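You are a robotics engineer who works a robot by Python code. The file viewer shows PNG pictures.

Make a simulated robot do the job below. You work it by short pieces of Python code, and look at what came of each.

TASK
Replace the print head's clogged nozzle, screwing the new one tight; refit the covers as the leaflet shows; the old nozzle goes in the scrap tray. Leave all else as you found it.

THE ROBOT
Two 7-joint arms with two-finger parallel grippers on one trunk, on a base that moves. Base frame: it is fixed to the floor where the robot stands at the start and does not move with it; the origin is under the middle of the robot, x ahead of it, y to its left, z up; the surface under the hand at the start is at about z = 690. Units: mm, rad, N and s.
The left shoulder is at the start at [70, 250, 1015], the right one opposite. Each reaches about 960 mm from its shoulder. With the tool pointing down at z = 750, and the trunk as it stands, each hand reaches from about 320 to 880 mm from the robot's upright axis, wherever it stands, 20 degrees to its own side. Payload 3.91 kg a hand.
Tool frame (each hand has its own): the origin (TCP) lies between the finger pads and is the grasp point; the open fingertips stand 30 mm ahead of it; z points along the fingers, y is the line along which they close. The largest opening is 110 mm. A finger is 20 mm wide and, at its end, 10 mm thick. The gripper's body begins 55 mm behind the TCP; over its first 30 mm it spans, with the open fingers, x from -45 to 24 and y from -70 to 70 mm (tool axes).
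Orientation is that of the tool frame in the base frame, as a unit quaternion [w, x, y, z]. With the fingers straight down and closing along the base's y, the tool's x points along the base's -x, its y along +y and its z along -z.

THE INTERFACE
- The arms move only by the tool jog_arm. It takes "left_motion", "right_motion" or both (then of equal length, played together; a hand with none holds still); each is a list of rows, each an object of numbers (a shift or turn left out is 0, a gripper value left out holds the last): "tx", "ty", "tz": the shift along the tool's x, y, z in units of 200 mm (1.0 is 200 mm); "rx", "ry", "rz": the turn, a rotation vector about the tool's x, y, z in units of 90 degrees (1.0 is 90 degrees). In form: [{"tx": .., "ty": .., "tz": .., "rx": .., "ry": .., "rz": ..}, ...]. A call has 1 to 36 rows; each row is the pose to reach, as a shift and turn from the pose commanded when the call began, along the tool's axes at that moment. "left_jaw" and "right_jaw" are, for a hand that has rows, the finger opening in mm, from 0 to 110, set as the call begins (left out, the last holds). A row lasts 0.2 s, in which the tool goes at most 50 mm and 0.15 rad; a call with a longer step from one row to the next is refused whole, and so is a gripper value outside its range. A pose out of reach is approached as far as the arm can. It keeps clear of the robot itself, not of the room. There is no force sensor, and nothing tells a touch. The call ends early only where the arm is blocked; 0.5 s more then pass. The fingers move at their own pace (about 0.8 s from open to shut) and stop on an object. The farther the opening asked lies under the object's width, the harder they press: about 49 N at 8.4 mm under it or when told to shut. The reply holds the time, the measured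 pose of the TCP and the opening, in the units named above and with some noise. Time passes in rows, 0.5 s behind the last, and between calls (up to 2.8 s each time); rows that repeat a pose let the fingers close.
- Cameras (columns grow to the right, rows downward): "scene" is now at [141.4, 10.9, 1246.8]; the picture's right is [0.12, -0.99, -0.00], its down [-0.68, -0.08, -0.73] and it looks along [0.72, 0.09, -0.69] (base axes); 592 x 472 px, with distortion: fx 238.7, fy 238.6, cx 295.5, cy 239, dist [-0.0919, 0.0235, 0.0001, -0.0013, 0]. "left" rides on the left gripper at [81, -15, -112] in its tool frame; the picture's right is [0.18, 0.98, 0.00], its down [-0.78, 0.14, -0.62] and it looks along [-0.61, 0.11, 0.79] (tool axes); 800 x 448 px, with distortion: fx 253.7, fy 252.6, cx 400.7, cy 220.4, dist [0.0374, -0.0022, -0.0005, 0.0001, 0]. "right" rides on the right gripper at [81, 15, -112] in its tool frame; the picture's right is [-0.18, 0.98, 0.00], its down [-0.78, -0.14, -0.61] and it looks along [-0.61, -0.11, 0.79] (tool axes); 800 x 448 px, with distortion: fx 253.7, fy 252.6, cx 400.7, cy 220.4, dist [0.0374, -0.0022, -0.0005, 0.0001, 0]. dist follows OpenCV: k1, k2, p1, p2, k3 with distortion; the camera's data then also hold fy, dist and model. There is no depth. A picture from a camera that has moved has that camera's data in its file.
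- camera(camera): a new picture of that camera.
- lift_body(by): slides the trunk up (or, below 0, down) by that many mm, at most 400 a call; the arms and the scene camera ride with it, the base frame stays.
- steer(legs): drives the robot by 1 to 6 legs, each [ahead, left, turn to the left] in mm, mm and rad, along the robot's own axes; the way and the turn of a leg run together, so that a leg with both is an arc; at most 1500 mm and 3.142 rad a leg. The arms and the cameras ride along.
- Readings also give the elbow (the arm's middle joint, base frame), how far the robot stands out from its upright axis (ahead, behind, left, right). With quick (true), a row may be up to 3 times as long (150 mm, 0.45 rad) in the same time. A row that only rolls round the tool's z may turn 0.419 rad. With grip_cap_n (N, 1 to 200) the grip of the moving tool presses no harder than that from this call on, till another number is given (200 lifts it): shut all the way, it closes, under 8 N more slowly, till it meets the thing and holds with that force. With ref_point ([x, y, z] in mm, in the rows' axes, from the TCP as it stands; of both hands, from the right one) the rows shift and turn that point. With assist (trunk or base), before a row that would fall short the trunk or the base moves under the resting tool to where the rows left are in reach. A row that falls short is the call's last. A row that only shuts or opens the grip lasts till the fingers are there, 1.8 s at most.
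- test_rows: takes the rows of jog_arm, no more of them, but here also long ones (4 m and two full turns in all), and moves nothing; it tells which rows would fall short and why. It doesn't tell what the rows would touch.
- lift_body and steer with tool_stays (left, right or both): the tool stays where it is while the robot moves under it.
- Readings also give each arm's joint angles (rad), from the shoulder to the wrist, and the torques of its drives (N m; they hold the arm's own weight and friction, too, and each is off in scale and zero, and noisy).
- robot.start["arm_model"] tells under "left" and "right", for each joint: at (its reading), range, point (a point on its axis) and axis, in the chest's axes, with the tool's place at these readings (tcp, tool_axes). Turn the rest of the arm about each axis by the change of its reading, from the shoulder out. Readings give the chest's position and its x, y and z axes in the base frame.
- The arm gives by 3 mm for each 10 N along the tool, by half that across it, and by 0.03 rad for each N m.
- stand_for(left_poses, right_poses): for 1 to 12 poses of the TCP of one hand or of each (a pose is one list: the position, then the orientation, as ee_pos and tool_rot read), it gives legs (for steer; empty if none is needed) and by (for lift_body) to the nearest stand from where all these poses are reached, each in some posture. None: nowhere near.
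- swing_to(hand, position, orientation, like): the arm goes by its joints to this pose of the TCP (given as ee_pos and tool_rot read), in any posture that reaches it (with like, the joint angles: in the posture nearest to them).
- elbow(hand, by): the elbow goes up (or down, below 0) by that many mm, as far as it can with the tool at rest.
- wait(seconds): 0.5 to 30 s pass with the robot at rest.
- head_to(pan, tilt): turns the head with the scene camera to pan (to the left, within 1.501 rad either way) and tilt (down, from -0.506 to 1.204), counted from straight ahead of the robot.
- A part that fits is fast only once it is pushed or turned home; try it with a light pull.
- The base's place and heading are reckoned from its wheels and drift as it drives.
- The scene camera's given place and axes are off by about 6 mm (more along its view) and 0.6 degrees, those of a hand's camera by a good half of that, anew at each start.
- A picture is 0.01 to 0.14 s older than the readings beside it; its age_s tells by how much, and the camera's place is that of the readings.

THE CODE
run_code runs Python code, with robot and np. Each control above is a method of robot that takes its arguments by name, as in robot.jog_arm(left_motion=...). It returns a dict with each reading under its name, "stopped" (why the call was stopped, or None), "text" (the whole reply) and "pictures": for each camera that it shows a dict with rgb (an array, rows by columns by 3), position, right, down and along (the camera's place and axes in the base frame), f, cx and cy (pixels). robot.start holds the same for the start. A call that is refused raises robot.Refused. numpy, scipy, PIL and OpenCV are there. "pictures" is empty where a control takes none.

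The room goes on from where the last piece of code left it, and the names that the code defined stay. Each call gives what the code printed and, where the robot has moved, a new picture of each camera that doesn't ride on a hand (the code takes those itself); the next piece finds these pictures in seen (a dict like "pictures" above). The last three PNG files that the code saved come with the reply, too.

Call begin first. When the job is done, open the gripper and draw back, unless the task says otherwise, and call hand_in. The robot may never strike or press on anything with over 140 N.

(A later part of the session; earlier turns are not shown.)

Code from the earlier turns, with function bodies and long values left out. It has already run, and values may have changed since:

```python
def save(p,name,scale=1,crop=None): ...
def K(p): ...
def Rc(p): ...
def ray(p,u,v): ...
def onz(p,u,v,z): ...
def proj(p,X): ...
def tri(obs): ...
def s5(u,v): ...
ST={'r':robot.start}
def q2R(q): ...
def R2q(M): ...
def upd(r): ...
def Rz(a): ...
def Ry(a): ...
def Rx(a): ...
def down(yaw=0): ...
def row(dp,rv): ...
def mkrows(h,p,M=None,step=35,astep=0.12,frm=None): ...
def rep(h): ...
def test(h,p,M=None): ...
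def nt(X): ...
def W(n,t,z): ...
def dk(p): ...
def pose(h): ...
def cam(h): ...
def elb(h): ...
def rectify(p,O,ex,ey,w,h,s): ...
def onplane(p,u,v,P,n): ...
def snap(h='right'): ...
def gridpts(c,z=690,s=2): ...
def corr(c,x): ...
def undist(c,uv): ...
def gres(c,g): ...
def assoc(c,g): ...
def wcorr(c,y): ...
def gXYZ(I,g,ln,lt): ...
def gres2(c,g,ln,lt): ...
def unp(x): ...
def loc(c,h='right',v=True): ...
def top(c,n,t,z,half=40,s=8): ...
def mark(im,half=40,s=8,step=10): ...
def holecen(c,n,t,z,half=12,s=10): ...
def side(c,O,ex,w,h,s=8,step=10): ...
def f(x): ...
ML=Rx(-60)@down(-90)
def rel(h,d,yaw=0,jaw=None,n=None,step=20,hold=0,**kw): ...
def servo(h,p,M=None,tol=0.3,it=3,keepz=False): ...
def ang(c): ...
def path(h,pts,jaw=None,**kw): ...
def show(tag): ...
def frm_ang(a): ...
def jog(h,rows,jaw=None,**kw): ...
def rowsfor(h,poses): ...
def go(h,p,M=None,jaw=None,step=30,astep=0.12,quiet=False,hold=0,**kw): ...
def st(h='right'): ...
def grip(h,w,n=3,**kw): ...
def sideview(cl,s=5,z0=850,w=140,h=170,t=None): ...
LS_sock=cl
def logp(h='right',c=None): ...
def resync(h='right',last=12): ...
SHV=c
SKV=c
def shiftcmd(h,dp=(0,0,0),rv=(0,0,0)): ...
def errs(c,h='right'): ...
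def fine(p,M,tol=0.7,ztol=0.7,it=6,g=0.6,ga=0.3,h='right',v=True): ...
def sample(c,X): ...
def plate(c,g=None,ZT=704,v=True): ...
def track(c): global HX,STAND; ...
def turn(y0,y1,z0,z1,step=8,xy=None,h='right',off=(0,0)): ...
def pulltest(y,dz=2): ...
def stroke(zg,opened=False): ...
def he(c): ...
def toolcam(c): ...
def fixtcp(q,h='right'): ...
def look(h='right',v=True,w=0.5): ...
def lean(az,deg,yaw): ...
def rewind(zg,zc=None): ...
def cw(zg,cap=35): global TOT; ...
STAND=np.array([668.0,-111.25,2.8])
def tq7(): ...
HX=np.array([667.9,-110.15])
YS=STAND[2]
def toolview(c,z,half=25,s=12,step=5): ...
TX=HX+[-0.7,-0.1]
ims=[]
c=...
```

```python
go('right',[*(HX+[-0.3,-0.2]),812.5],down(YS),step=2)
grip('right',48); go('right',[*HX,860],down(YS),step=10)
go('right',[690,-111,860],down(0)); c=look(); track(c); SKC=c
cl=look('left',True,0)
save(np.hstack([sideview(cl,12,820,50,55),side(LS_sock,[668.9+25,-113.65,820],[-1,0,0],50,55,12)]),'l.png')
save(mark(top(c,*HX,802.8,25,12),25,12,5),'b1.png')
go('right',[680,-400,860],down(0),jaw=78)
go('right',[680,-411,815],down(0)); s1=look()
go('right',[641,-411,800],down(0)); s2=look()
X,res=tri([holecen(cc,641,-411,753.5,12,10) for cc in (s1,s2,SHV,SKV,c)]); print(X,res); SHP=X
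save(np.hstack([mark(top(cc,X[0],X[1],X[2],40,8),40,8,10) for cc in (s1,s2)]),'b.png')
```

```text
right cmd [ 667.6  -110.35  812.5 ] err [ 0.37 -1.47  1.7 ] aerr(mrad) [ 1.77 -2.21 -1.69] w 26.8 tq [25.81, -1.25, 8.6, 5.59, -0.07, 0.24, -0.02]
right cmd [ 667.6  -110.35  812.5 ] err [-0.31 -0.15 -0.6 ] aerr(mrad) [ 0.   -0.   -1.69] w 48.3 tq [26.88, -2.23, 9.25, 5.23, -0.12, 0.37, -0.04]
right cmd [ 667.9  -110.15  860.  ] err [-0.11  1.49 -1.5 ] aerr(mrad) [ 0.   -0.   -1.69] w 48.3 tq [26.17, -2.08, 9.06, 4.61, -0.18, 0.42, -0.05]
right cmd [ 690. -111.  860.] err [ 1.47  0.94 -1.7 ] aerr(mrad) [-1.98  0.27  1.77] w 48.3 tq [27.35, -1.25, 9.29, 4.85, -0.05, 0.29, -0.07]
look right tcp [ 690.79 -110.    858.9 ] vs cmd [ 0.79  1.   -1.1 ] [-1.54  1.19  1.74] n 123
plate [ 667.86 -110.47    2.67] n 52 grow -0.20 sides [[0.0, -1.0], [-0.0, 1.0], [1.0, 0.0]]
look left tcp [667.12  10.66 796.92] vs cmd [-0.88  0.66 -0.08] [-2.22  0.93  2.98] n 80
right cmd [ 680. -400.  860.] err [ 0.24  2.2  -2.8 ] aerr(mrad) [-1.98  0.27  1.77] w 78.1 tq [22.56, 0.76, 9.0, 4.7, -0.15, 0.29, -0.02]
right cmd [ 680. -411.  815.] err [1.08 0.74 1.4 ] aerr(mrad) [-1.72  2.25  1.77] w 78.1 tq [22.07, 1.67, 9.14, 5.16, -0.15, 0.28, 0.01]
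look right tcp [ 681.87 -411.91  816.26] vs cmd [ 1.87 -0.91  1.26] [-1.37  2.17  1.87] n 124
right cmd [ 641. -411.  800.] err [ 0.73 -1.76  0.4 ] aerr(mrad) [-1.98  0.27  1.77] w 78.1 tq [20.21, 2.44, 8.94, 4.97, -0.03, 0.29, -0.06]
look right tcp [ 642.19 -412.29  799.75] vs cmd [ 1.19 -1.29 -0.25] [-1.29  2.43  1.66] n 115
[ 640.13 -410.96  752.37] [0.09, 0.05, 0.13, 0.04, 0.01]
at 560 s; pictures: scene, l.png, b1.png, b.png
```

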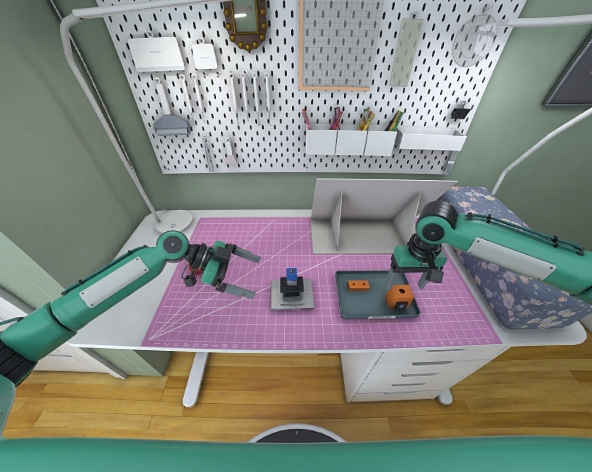

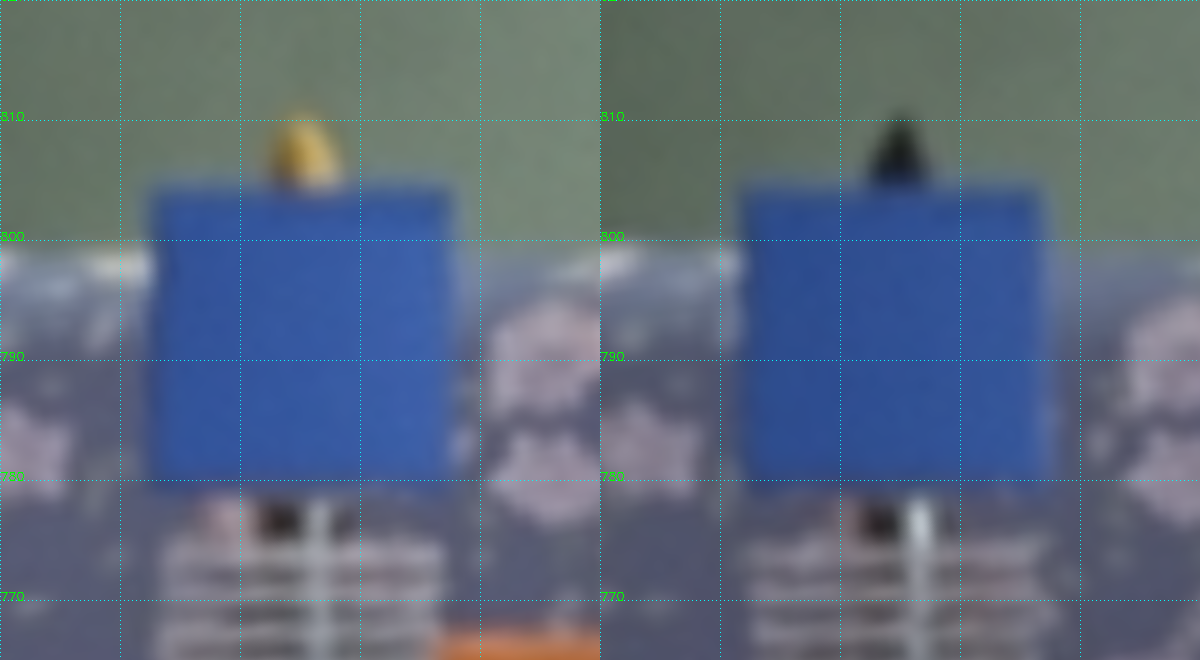

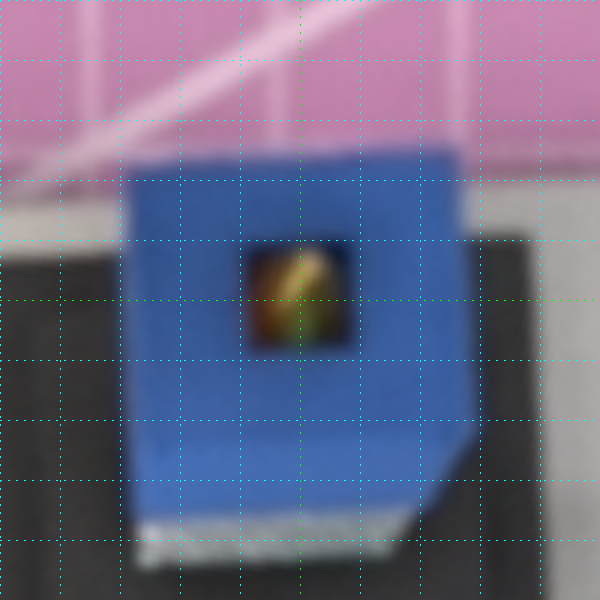

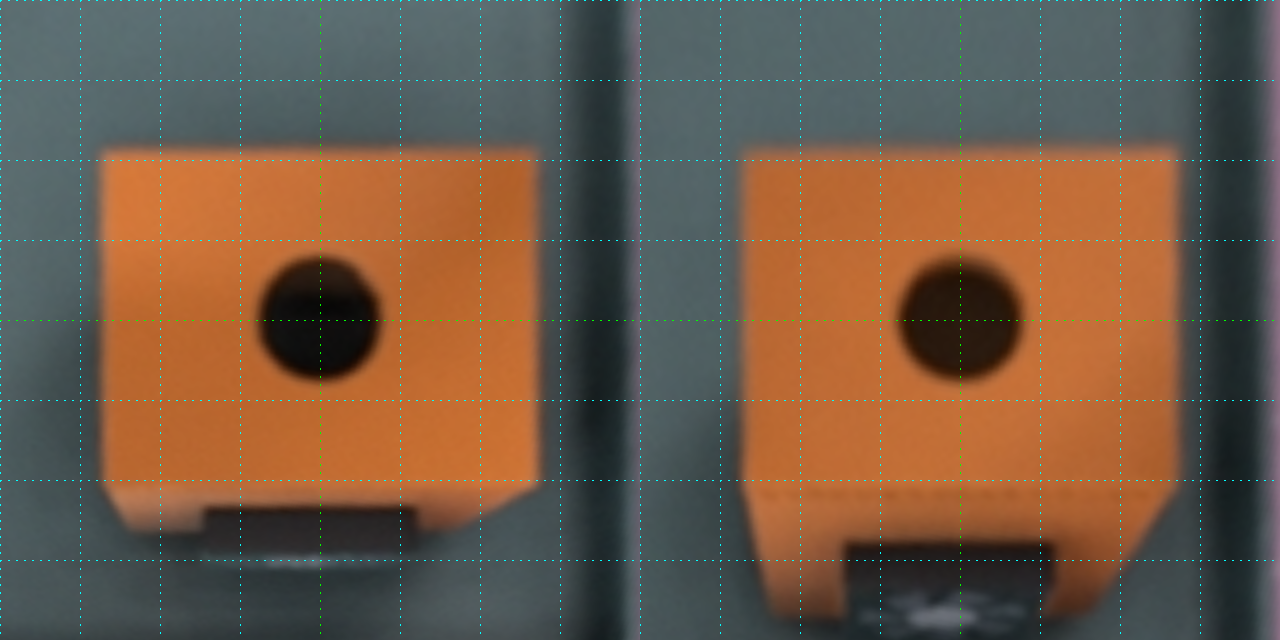

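```python
SH=SHP[:2]+[0.1,0]
e,a=errs(s2); shiftcmd('right',e*0.8,a*0.5)
go('right',[*SH,760],down(0),step=12); go('right',[*SH,743.5],down(0),step=4)
c=fine([*SH,743.5],down(0),tol=0.5,ztol=0.8,g=0.5,ga=0.3,it=8)
grip('right',0,grip_cap_n=35); c=look(); SHG=c
go('right',[*SH,760],down(0),step=5)
go('right',[*SH,885],down(0))
YS=STAND[2]; HX=np.array([667.85,-110.2])
go('right',[*HX,885],down(YS)); c=look(); e,a=errs(c); shiftcmd('right',e*0.7,a*0.5)
go('right',[*HX,865],down(YS),step=5); c=look()
save(toolview(c,SHG['tp'][2]-SHP[2],40,8,10),'b.png')
save(sideview(look('left',False,0),7,860,80,130),'l.png')
```

```text
right cmd [ 640.23 -410.96  760.  ] err [-0.77  2.45  1.5 ] aerr(mrad) [-1.98  0.27  1.77] w 78.1 tq [19.77, 2.87, 8.54, 5.67, -0.2, 0.32, -0.02]
right cmd [ 640.23 -410.96  743.5 ] err [0.06 0.56 0.  ] aerr(mrad) [-1.72  2.25  1.77] w 78.1 tq [19.52, 2.87, 8.51, 5.74, -0.16, 0.37, -0.06]
  fine 0 d [ 0.17 -0.15  0.17] a [-1.02  2.74  1.85]
right cmd [ 640.23 -410.96  743.5 ] err [-0.52  0.31  0.3 ] aerr(mrad) [-1.98  0.27  3.75] w 53.1 tq [19.6, 3.72, 8.71, 5.58, -0.13, 0.37, -0.03]
look right tcp [ 639.83 -411.46  743.93] vs cmd [-0.41 -0.5   0.43] [-0.04  1.77  2.1 ] n 88
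right cmd [ 640.23 -410.96  760.  ] err [0.25 0.1  0.5 ] aerr(mrad) [-1.98  0.27  1.77] w 53.1 tq [19.3, 2.59, 8.47, 5.34, -0.2, 0.37, -0.02]
right cmd [ 640.23 -410.96  885.  ] err [2.44 0.53 0.9 ] aerr(mrad) [-1.72  2.25  3.75] w 53.1 tq [20.16, 0.25, 8.6, 3.88, -0.09, 0.29, -0.01]
right cmd [ 667.85 -110.2   885.  ] err [0.17 4.27 0.5 ] aerr(mrad) [ 1.77 -2.21 -0.42] w 53.1 tq [26.47, -1.85, 9.46, 4.35, -0.11, 0.43, -0.07]
look right tcp [ 666.34 -105.9   886.12] vs cmd [-1.51  4.3   1.12] [ 1.52 -0.48 -2.11] n 98
right cmd [ 667.85 -110.2   865.  ] err [ 1.58 -1.19 -1.5 ] aerr(mrad) [ 1.77 -2.21 -0.42] w 53.1 tq [26.65, -1.12, 9.62, 4.76, -0.15, 0.34, 0.0]
look right tcp [ 668.51 -111.6   864.07] vs cmd [ 0.66 -1.4  -0.93] [ 1.48 -0.84 -2.24] n 96
at 574 s; pictures: scene, b.png, l.png
```

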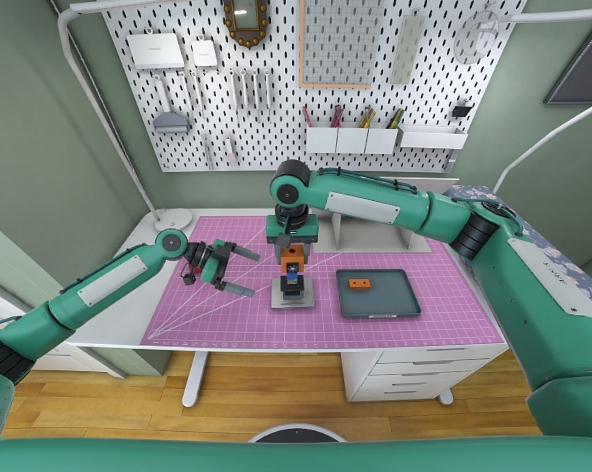

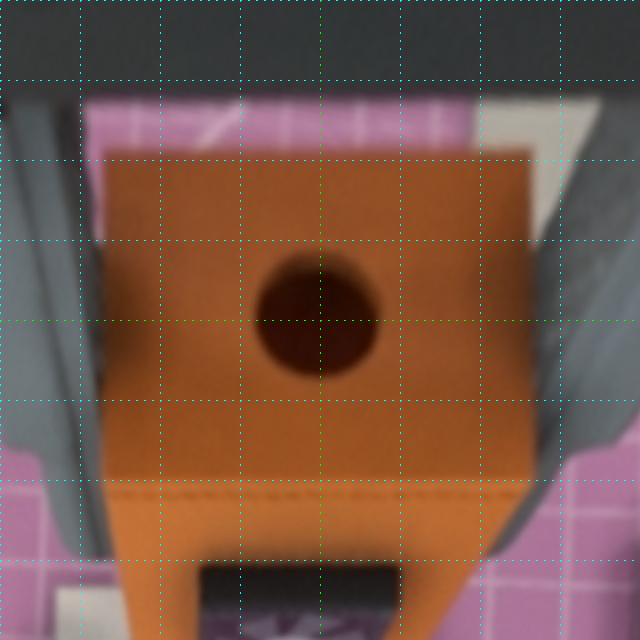

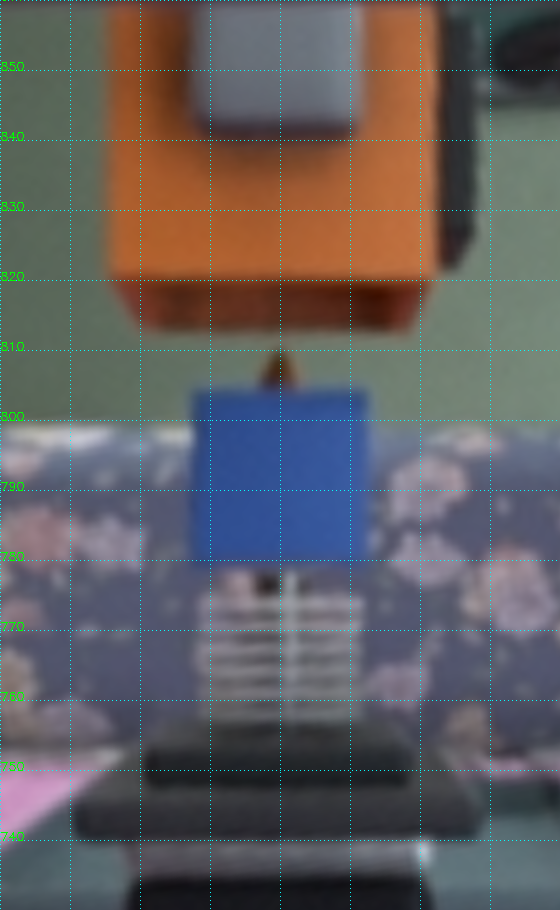

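```python
TX=HX+[-0.4,-0.25]
shiftcmd('right',(0.4,-0.9,-0.4),(0.7,-0.4,-1.5))
go('right',[*TX,830],down(YS),step=5); c=look()
go('right',[*TX,807],down(YS),step=4)
c=fine([*TX,807],down(YS),tol=0.4,ztol=1.0,g=0.5,ga=0.3,it=8)
ims=[sideview(look('left',False,0),7,820,70,90)]
go('right',[*TX,801.5],down(YS),step=1); c=look(); ims.append(sideview(look('left',False,0),7,820,70,90))
save(np.hstack(ims),'l.png')
```

```text
right cmd [ 667.45 -110.45  830.  ] err [ 0.92 -0.65 -0.2 ] aerr(mrad) [ 1.77 -2.21 -0.42] w 53.1 tq [26.84, -2.14, 9.42, 4.99, -0.19, 0.46, -0.06]
look right tcp [ 668.62 -111.2   828.81] vs cmd [ 1.17 -0.75 -1.19] [ 1.38 -0.38 -2.2 ] n 98
right cmd [ 667.45 -110.45  807.  ] err [ 0.06  1.14 -1.2 ] aerr(mrad) [ 1.77 -2.21 -0.42] w 53.1 tq [26.55, -1.28, 9.34, 5.47, -0.21, 0.47, -0.05]
  fine 0 d [-0.67  0.65 -0.73] a [ 1.51 -0.16 -2.15]
  fine 1 d [-0.61  0.64 -0.61] a [ 1.46 -0.38 -2.25]
  fine 2 d [ 0.18  0.18 -0.19] a [-4.46  1.27  2.56]
right cmd [ 667.45 -110.45  801.5 ] err [ 0.81 -0.31  1.6 ] aerr(mrad) [-0.    0.    1.55] w 53.1 tq [25.16, -1.12, 8.47, 5.11, -0.25, 0.16, -0.03]
look right tcp [ 668.06 -110.91  802.53] vs cmd [ 0.61 -0.46  1.03] [-1.28  2.01  2.18] n 92
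at 582 s; pictures: scene, l.png
```

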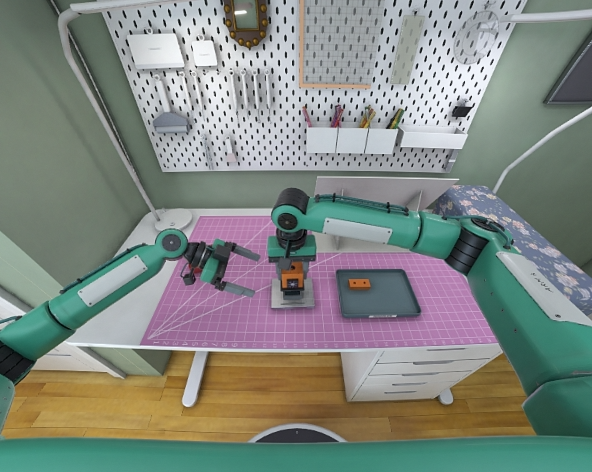

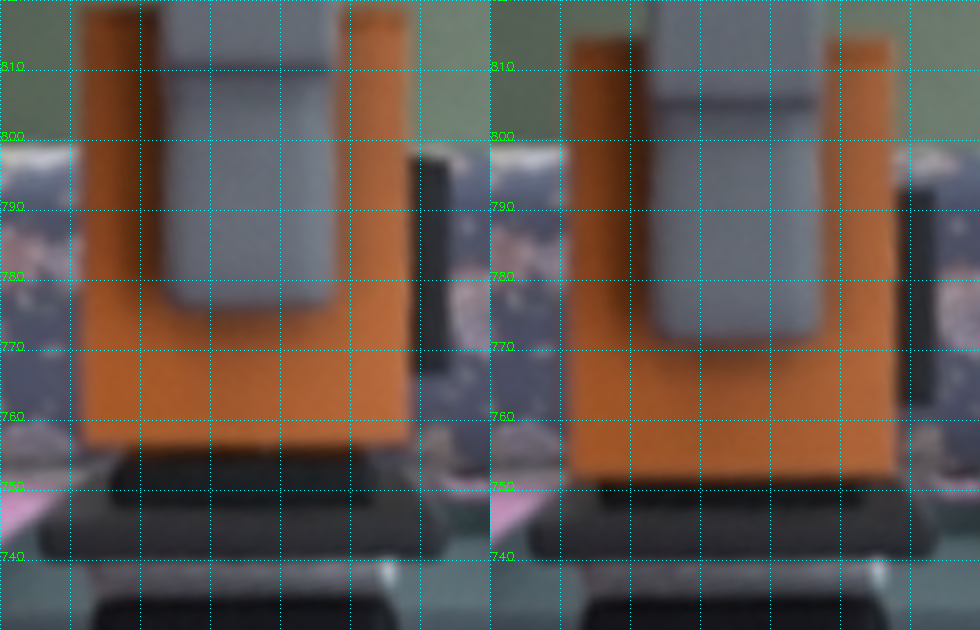

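```python
for d in [(0,0),(-0.5,0.4),(-1.0,0.7),(-1.0,1.2),(-1.4,0.2)]:
    go('right',[*(TX+d),800.3],down(YS),step=0.5,hold=1,quiet=True); c=look(); print('   rel',c['tp'][:2]-HX, ST['r']['right_joint torques'])
    if c['tp'][2]<801.3: break
save(sideview(look('left',False,0),7,820,70,90),'l.png')
```

```text
look right tcp [ 667.81 -111.25  802.5 ] vs cmd [ 0.36 -0.8   2.2 ] [2.22 1.77 1.32] n 92
   rel [-0.04 -1.05] [25.57, -0.31, 7.79, 4.75, -0.2, -0.41, -0.1]
look right tcp [ 667.31 -110.74  800.66] vs cmd [ 0.36 -0.69  0.36] [-2.96  0.02  1.77] n 85
   rel [-0.54 -0.54] [27.27, -1.84, 9.24, 5.22, -0.02, -0.03, -0.12]
at 585 s; pictures: scene, l.png
```

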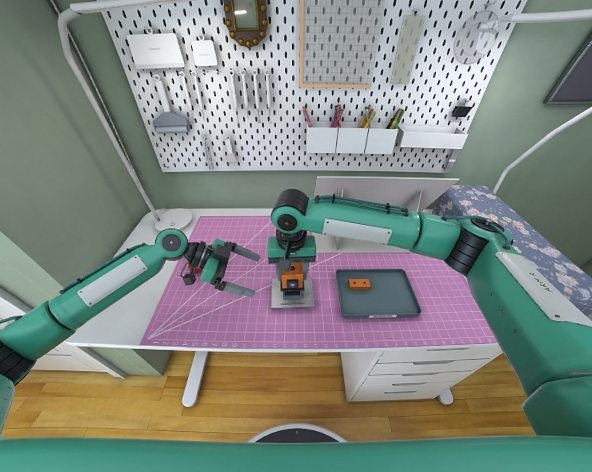

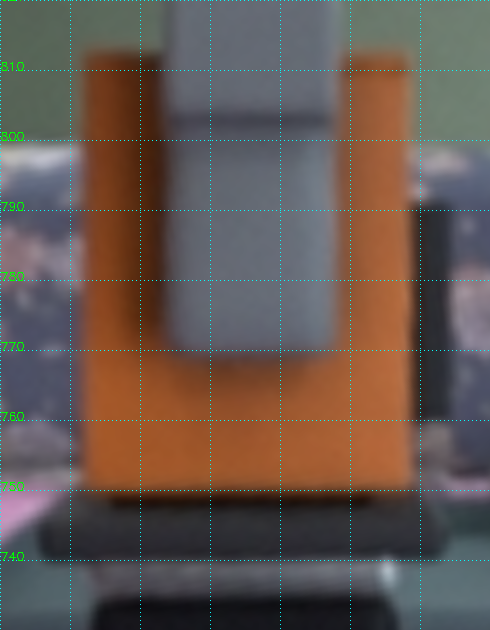

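```python
TX2=TX+[-0.4,0.5]; ims=[]
for z in (796.5,792.5):
    go('right',[*TX2,z],down(YS),step=1,hold=1); c=look(); ims.append(sideview(look('left',False,0),7,820,70,90))
save(np.hstack(ims),'l.png')
```

```text
right cmd [ 667.05 -109.95  796.5 ] err [ 1.84 -1.92  1.7 ] aerr(mrad) [ 0.   -0.   -0.42] w 53.1 tq [24.05, -1.56, 7.23, 5.28, 0.0, -0.11, -0.07]
look right tcp [ 667.58 -110.43  798.09] vs cmd [ 0.53 -0.48  1.59] [-0.94  0.02  2.04] n 89
right cmd [ 667.05 -109.95  792.5 ] err [ 1.84 -1.92  5.7 ] aerr(mrad) [ 0.   -0.   -0.42] w 53.1 tq [20.34, -0.25, 4.32, 3.95, -0.16, -0.2, -0.09]
look right tcp [ 667.6  -110.46  798.08] vs cmd [ 0.55 -0.51  5.58] [-0.55 -0.08  2.09] n 90
at 588 s; pictures: scene, l.png
```

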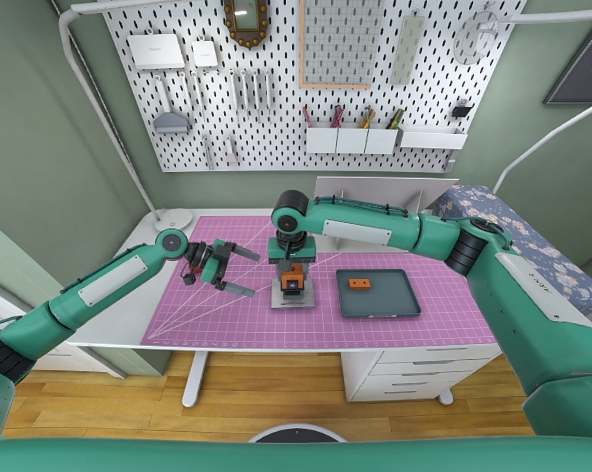

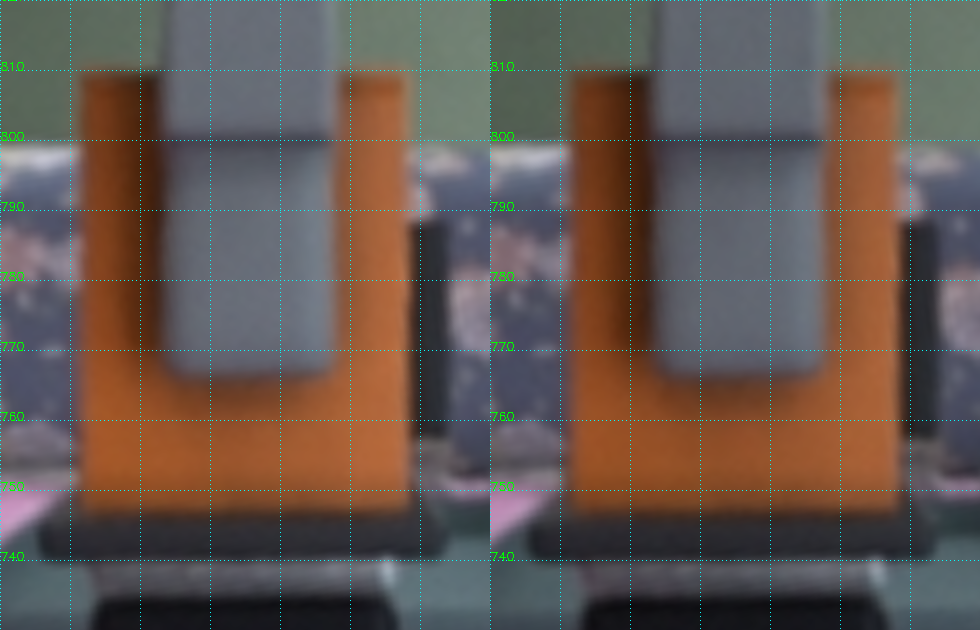

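```python
go('right',[*(TX2+[0.3,-0.3]),797.3],down(YS),step=2)
grip('right',80); go('right',[*HX,870],down(YS),step=10)
go('right',[720,-113,870],down(0)); f1=look(); plate(f1)
go('right',[650,-160,870],down(30)); f2=look()
go('right',[660,-140,880],down(100)); f3=look()
print(tri([holecen(cc,*HX,806.6,12,10) for cc in (f1,f2,f3)]))
cl=look('left',True,0)
save(np.hstack([mark(top(f1,*HX,806.6,40,7),40,7,10),sideview(cl,7,815,80,80),mark(top(f2,694.7,-309,711.8,40,7),40,7,10)]),'b.png')
go('right',[600,-330,950],down(0),jaw=110)
go('left',[665,90,860],ML); go('left',[740,150,880],down(0)); cl=look('left'); save(cl,'l.png',1.5)
go('left',[600,120,950],down(0))
sc=cam('scene'); save(sc,'s.png',4,(150,160,470,350))
```

```text
right cmd [ 667.35 -110.25  797.3 ] err [ 1.54 -1.62  0.9 ] aerr(mrad) [ 0.   -0.   -0.42] w 53.1 tq [24.71, -1.57, 7.75, 5.98, 0.34, -0.01, 0.01]
right cmd [ 667.35 -110.25  797.3 ] err [0.56 0.1  0.7 ] aerr(mrad) [-1.99  0.22 -0.42] w 80.1 tq [26.82, -1.39, 9.42, 5.54, -0.11, 0.36, -0.02]
right cmd [ 667.85 -110.2   870.  ] err [ 1.75 -1.34  0.9 ] aerr(mrad) [-1.99  0.22 -0.42] w 80.1 tq [26.96, -1.13, 9.47, 4.58, -0.16, 0.39, -0.01]
right cmd [ 720. -113.  870.] err [ 2.14 -0.89  0.7 ] aerr(mrad) [-3.96  0.53  3.75] w 80.1 tq [28.1, -0.77, 9.17, 4.45, -0.16, 0.4, -0.05]
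look right tcp [ 721.65 -112.99  870.24] vs cmd [1.65 0.01 0.24] [-5.48 -1.73  2.66] n 129
plate [ 667.6  -110.37    2.58] n 39 grow -0.21 sides [[0.0, -1.0], [-0.0, 1.0], [1.0, 0.0]]
right cmd [ 650. -160.  870.] err [-0.4   0.74  0.4 ] aerr(mrad) [-3.46 -4.48  4.18] w 80.1 tq [26.34, -1.81, 9.43, 3.93, -0.08, 0.29, -0.01]
look right tcp [ 649.78 -159.42  871.08] vs cmd [-0.22  0.58  1.08] [-4.81 -2.48 -1.36] n 145
right cmd [ 660. -140.  880.] err [ 0.68 -0.72  1.9 ] aerr(mrad) [-5.65  0.26  7.58] w 80.1 tq [26.79, -1.31, 9.4, 4.12, -0.12, 0.29, 0.01]
look right tcp [ 660.51 -140.8   880.95] vs cmd [ 0.51 -0.8   0.95] [-3.79  0.72  4.53] n 144
(array([ 667.95, -110.06,  806.44]), [0.03, 0.08, 0.1])
look left tcp [667.08  10.57 796.97] vs cmd [-0.92  0.57 -0.03] [-2.01  0.84  2.82] n 83
right cmd [ 600. -330.  950.] err [ 2.83 -1.73  1.9 ] aerr(mrad) [ 3.43 -4.5   3.75] w 110.1 tq [21.1, -1.46, 7.95, 2.25, -0.07, 0.29, -0.12]
left cmd [665.  90. 860.] err [ 1.04 -0.06 -0.1 ] aerr(mrad) [-1.83  1.81  2.31] w 109.9 tq [15.77, 9.06, 8.69, 2.81, 0.64, 0.42, 0.08]
left cmd [740. 150. 880.] err [ 0.41 -1.2   0.9 ] aerr(mrad) [-1.72  2.25  1.77] w 109.9 tq [21.04, 2.39, 9.42, 1.31, -0.05, 0.13, -0.05]
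look left tcp [740.28 149.8  881.14] vs cmd [ 0.28 -0.2   1.14] [-4.11  2.86  0.77] n 115
left cmd [600. 120. 950.] err [ 1.47 -0.06 -2.2 ] aerr(mrad) [-4.5  -3.43 -0.21] w 109.9 tq [16.07, 0.27, 7.86, -0.89, 0.16, 0.0, -0.05]
at 609 s; pictures: scene, b.png, l.png, s.png
```

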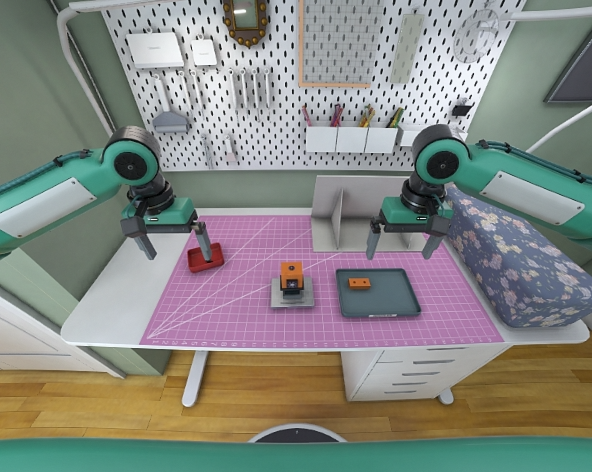

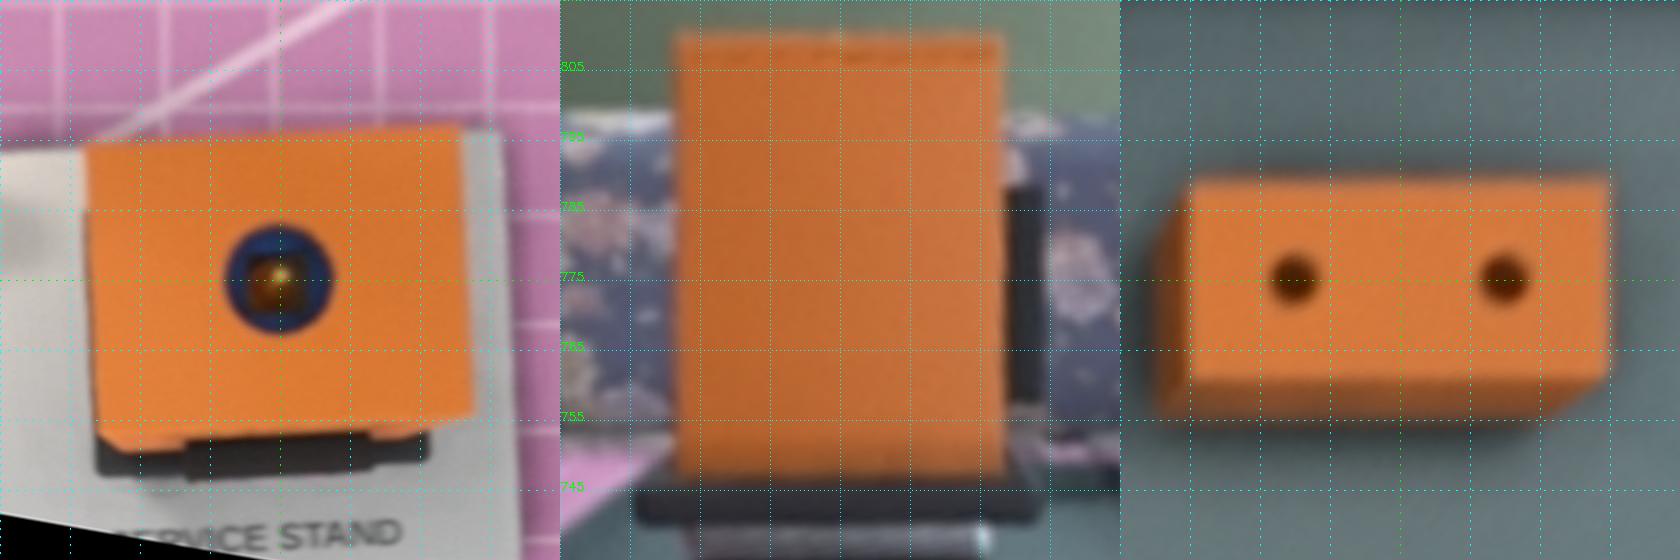

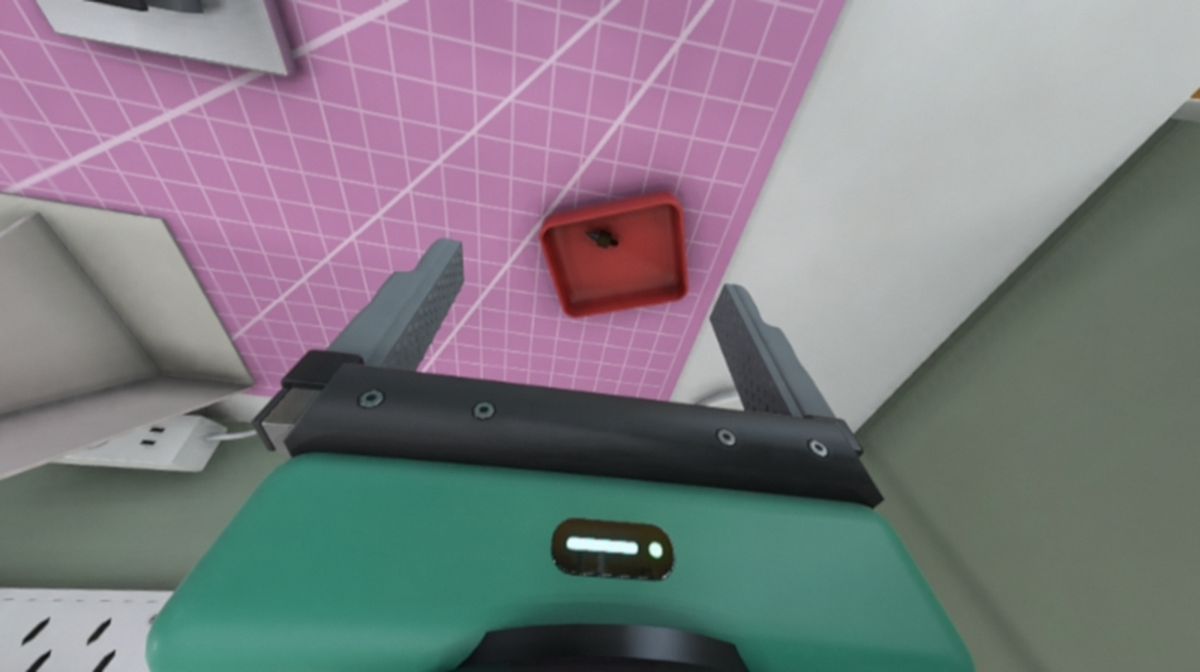

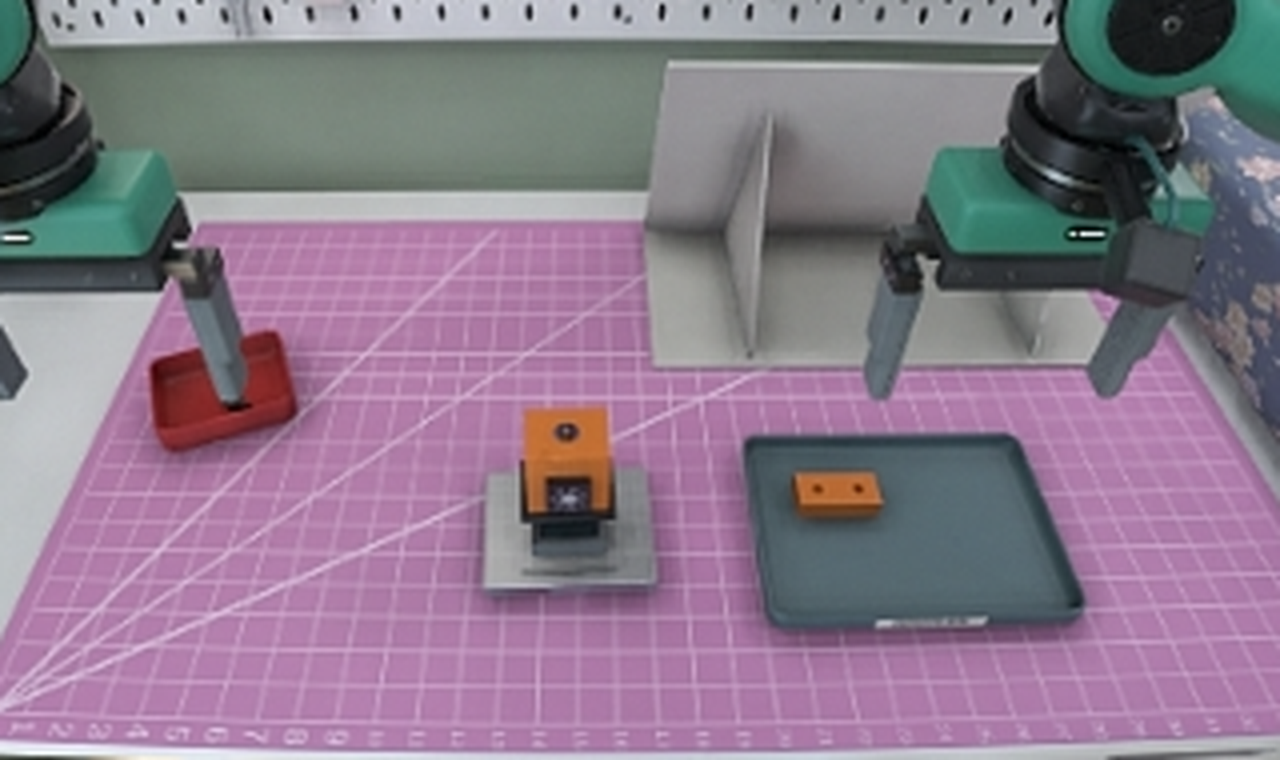

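Request:
hand_in()

```text
Handed in.
```

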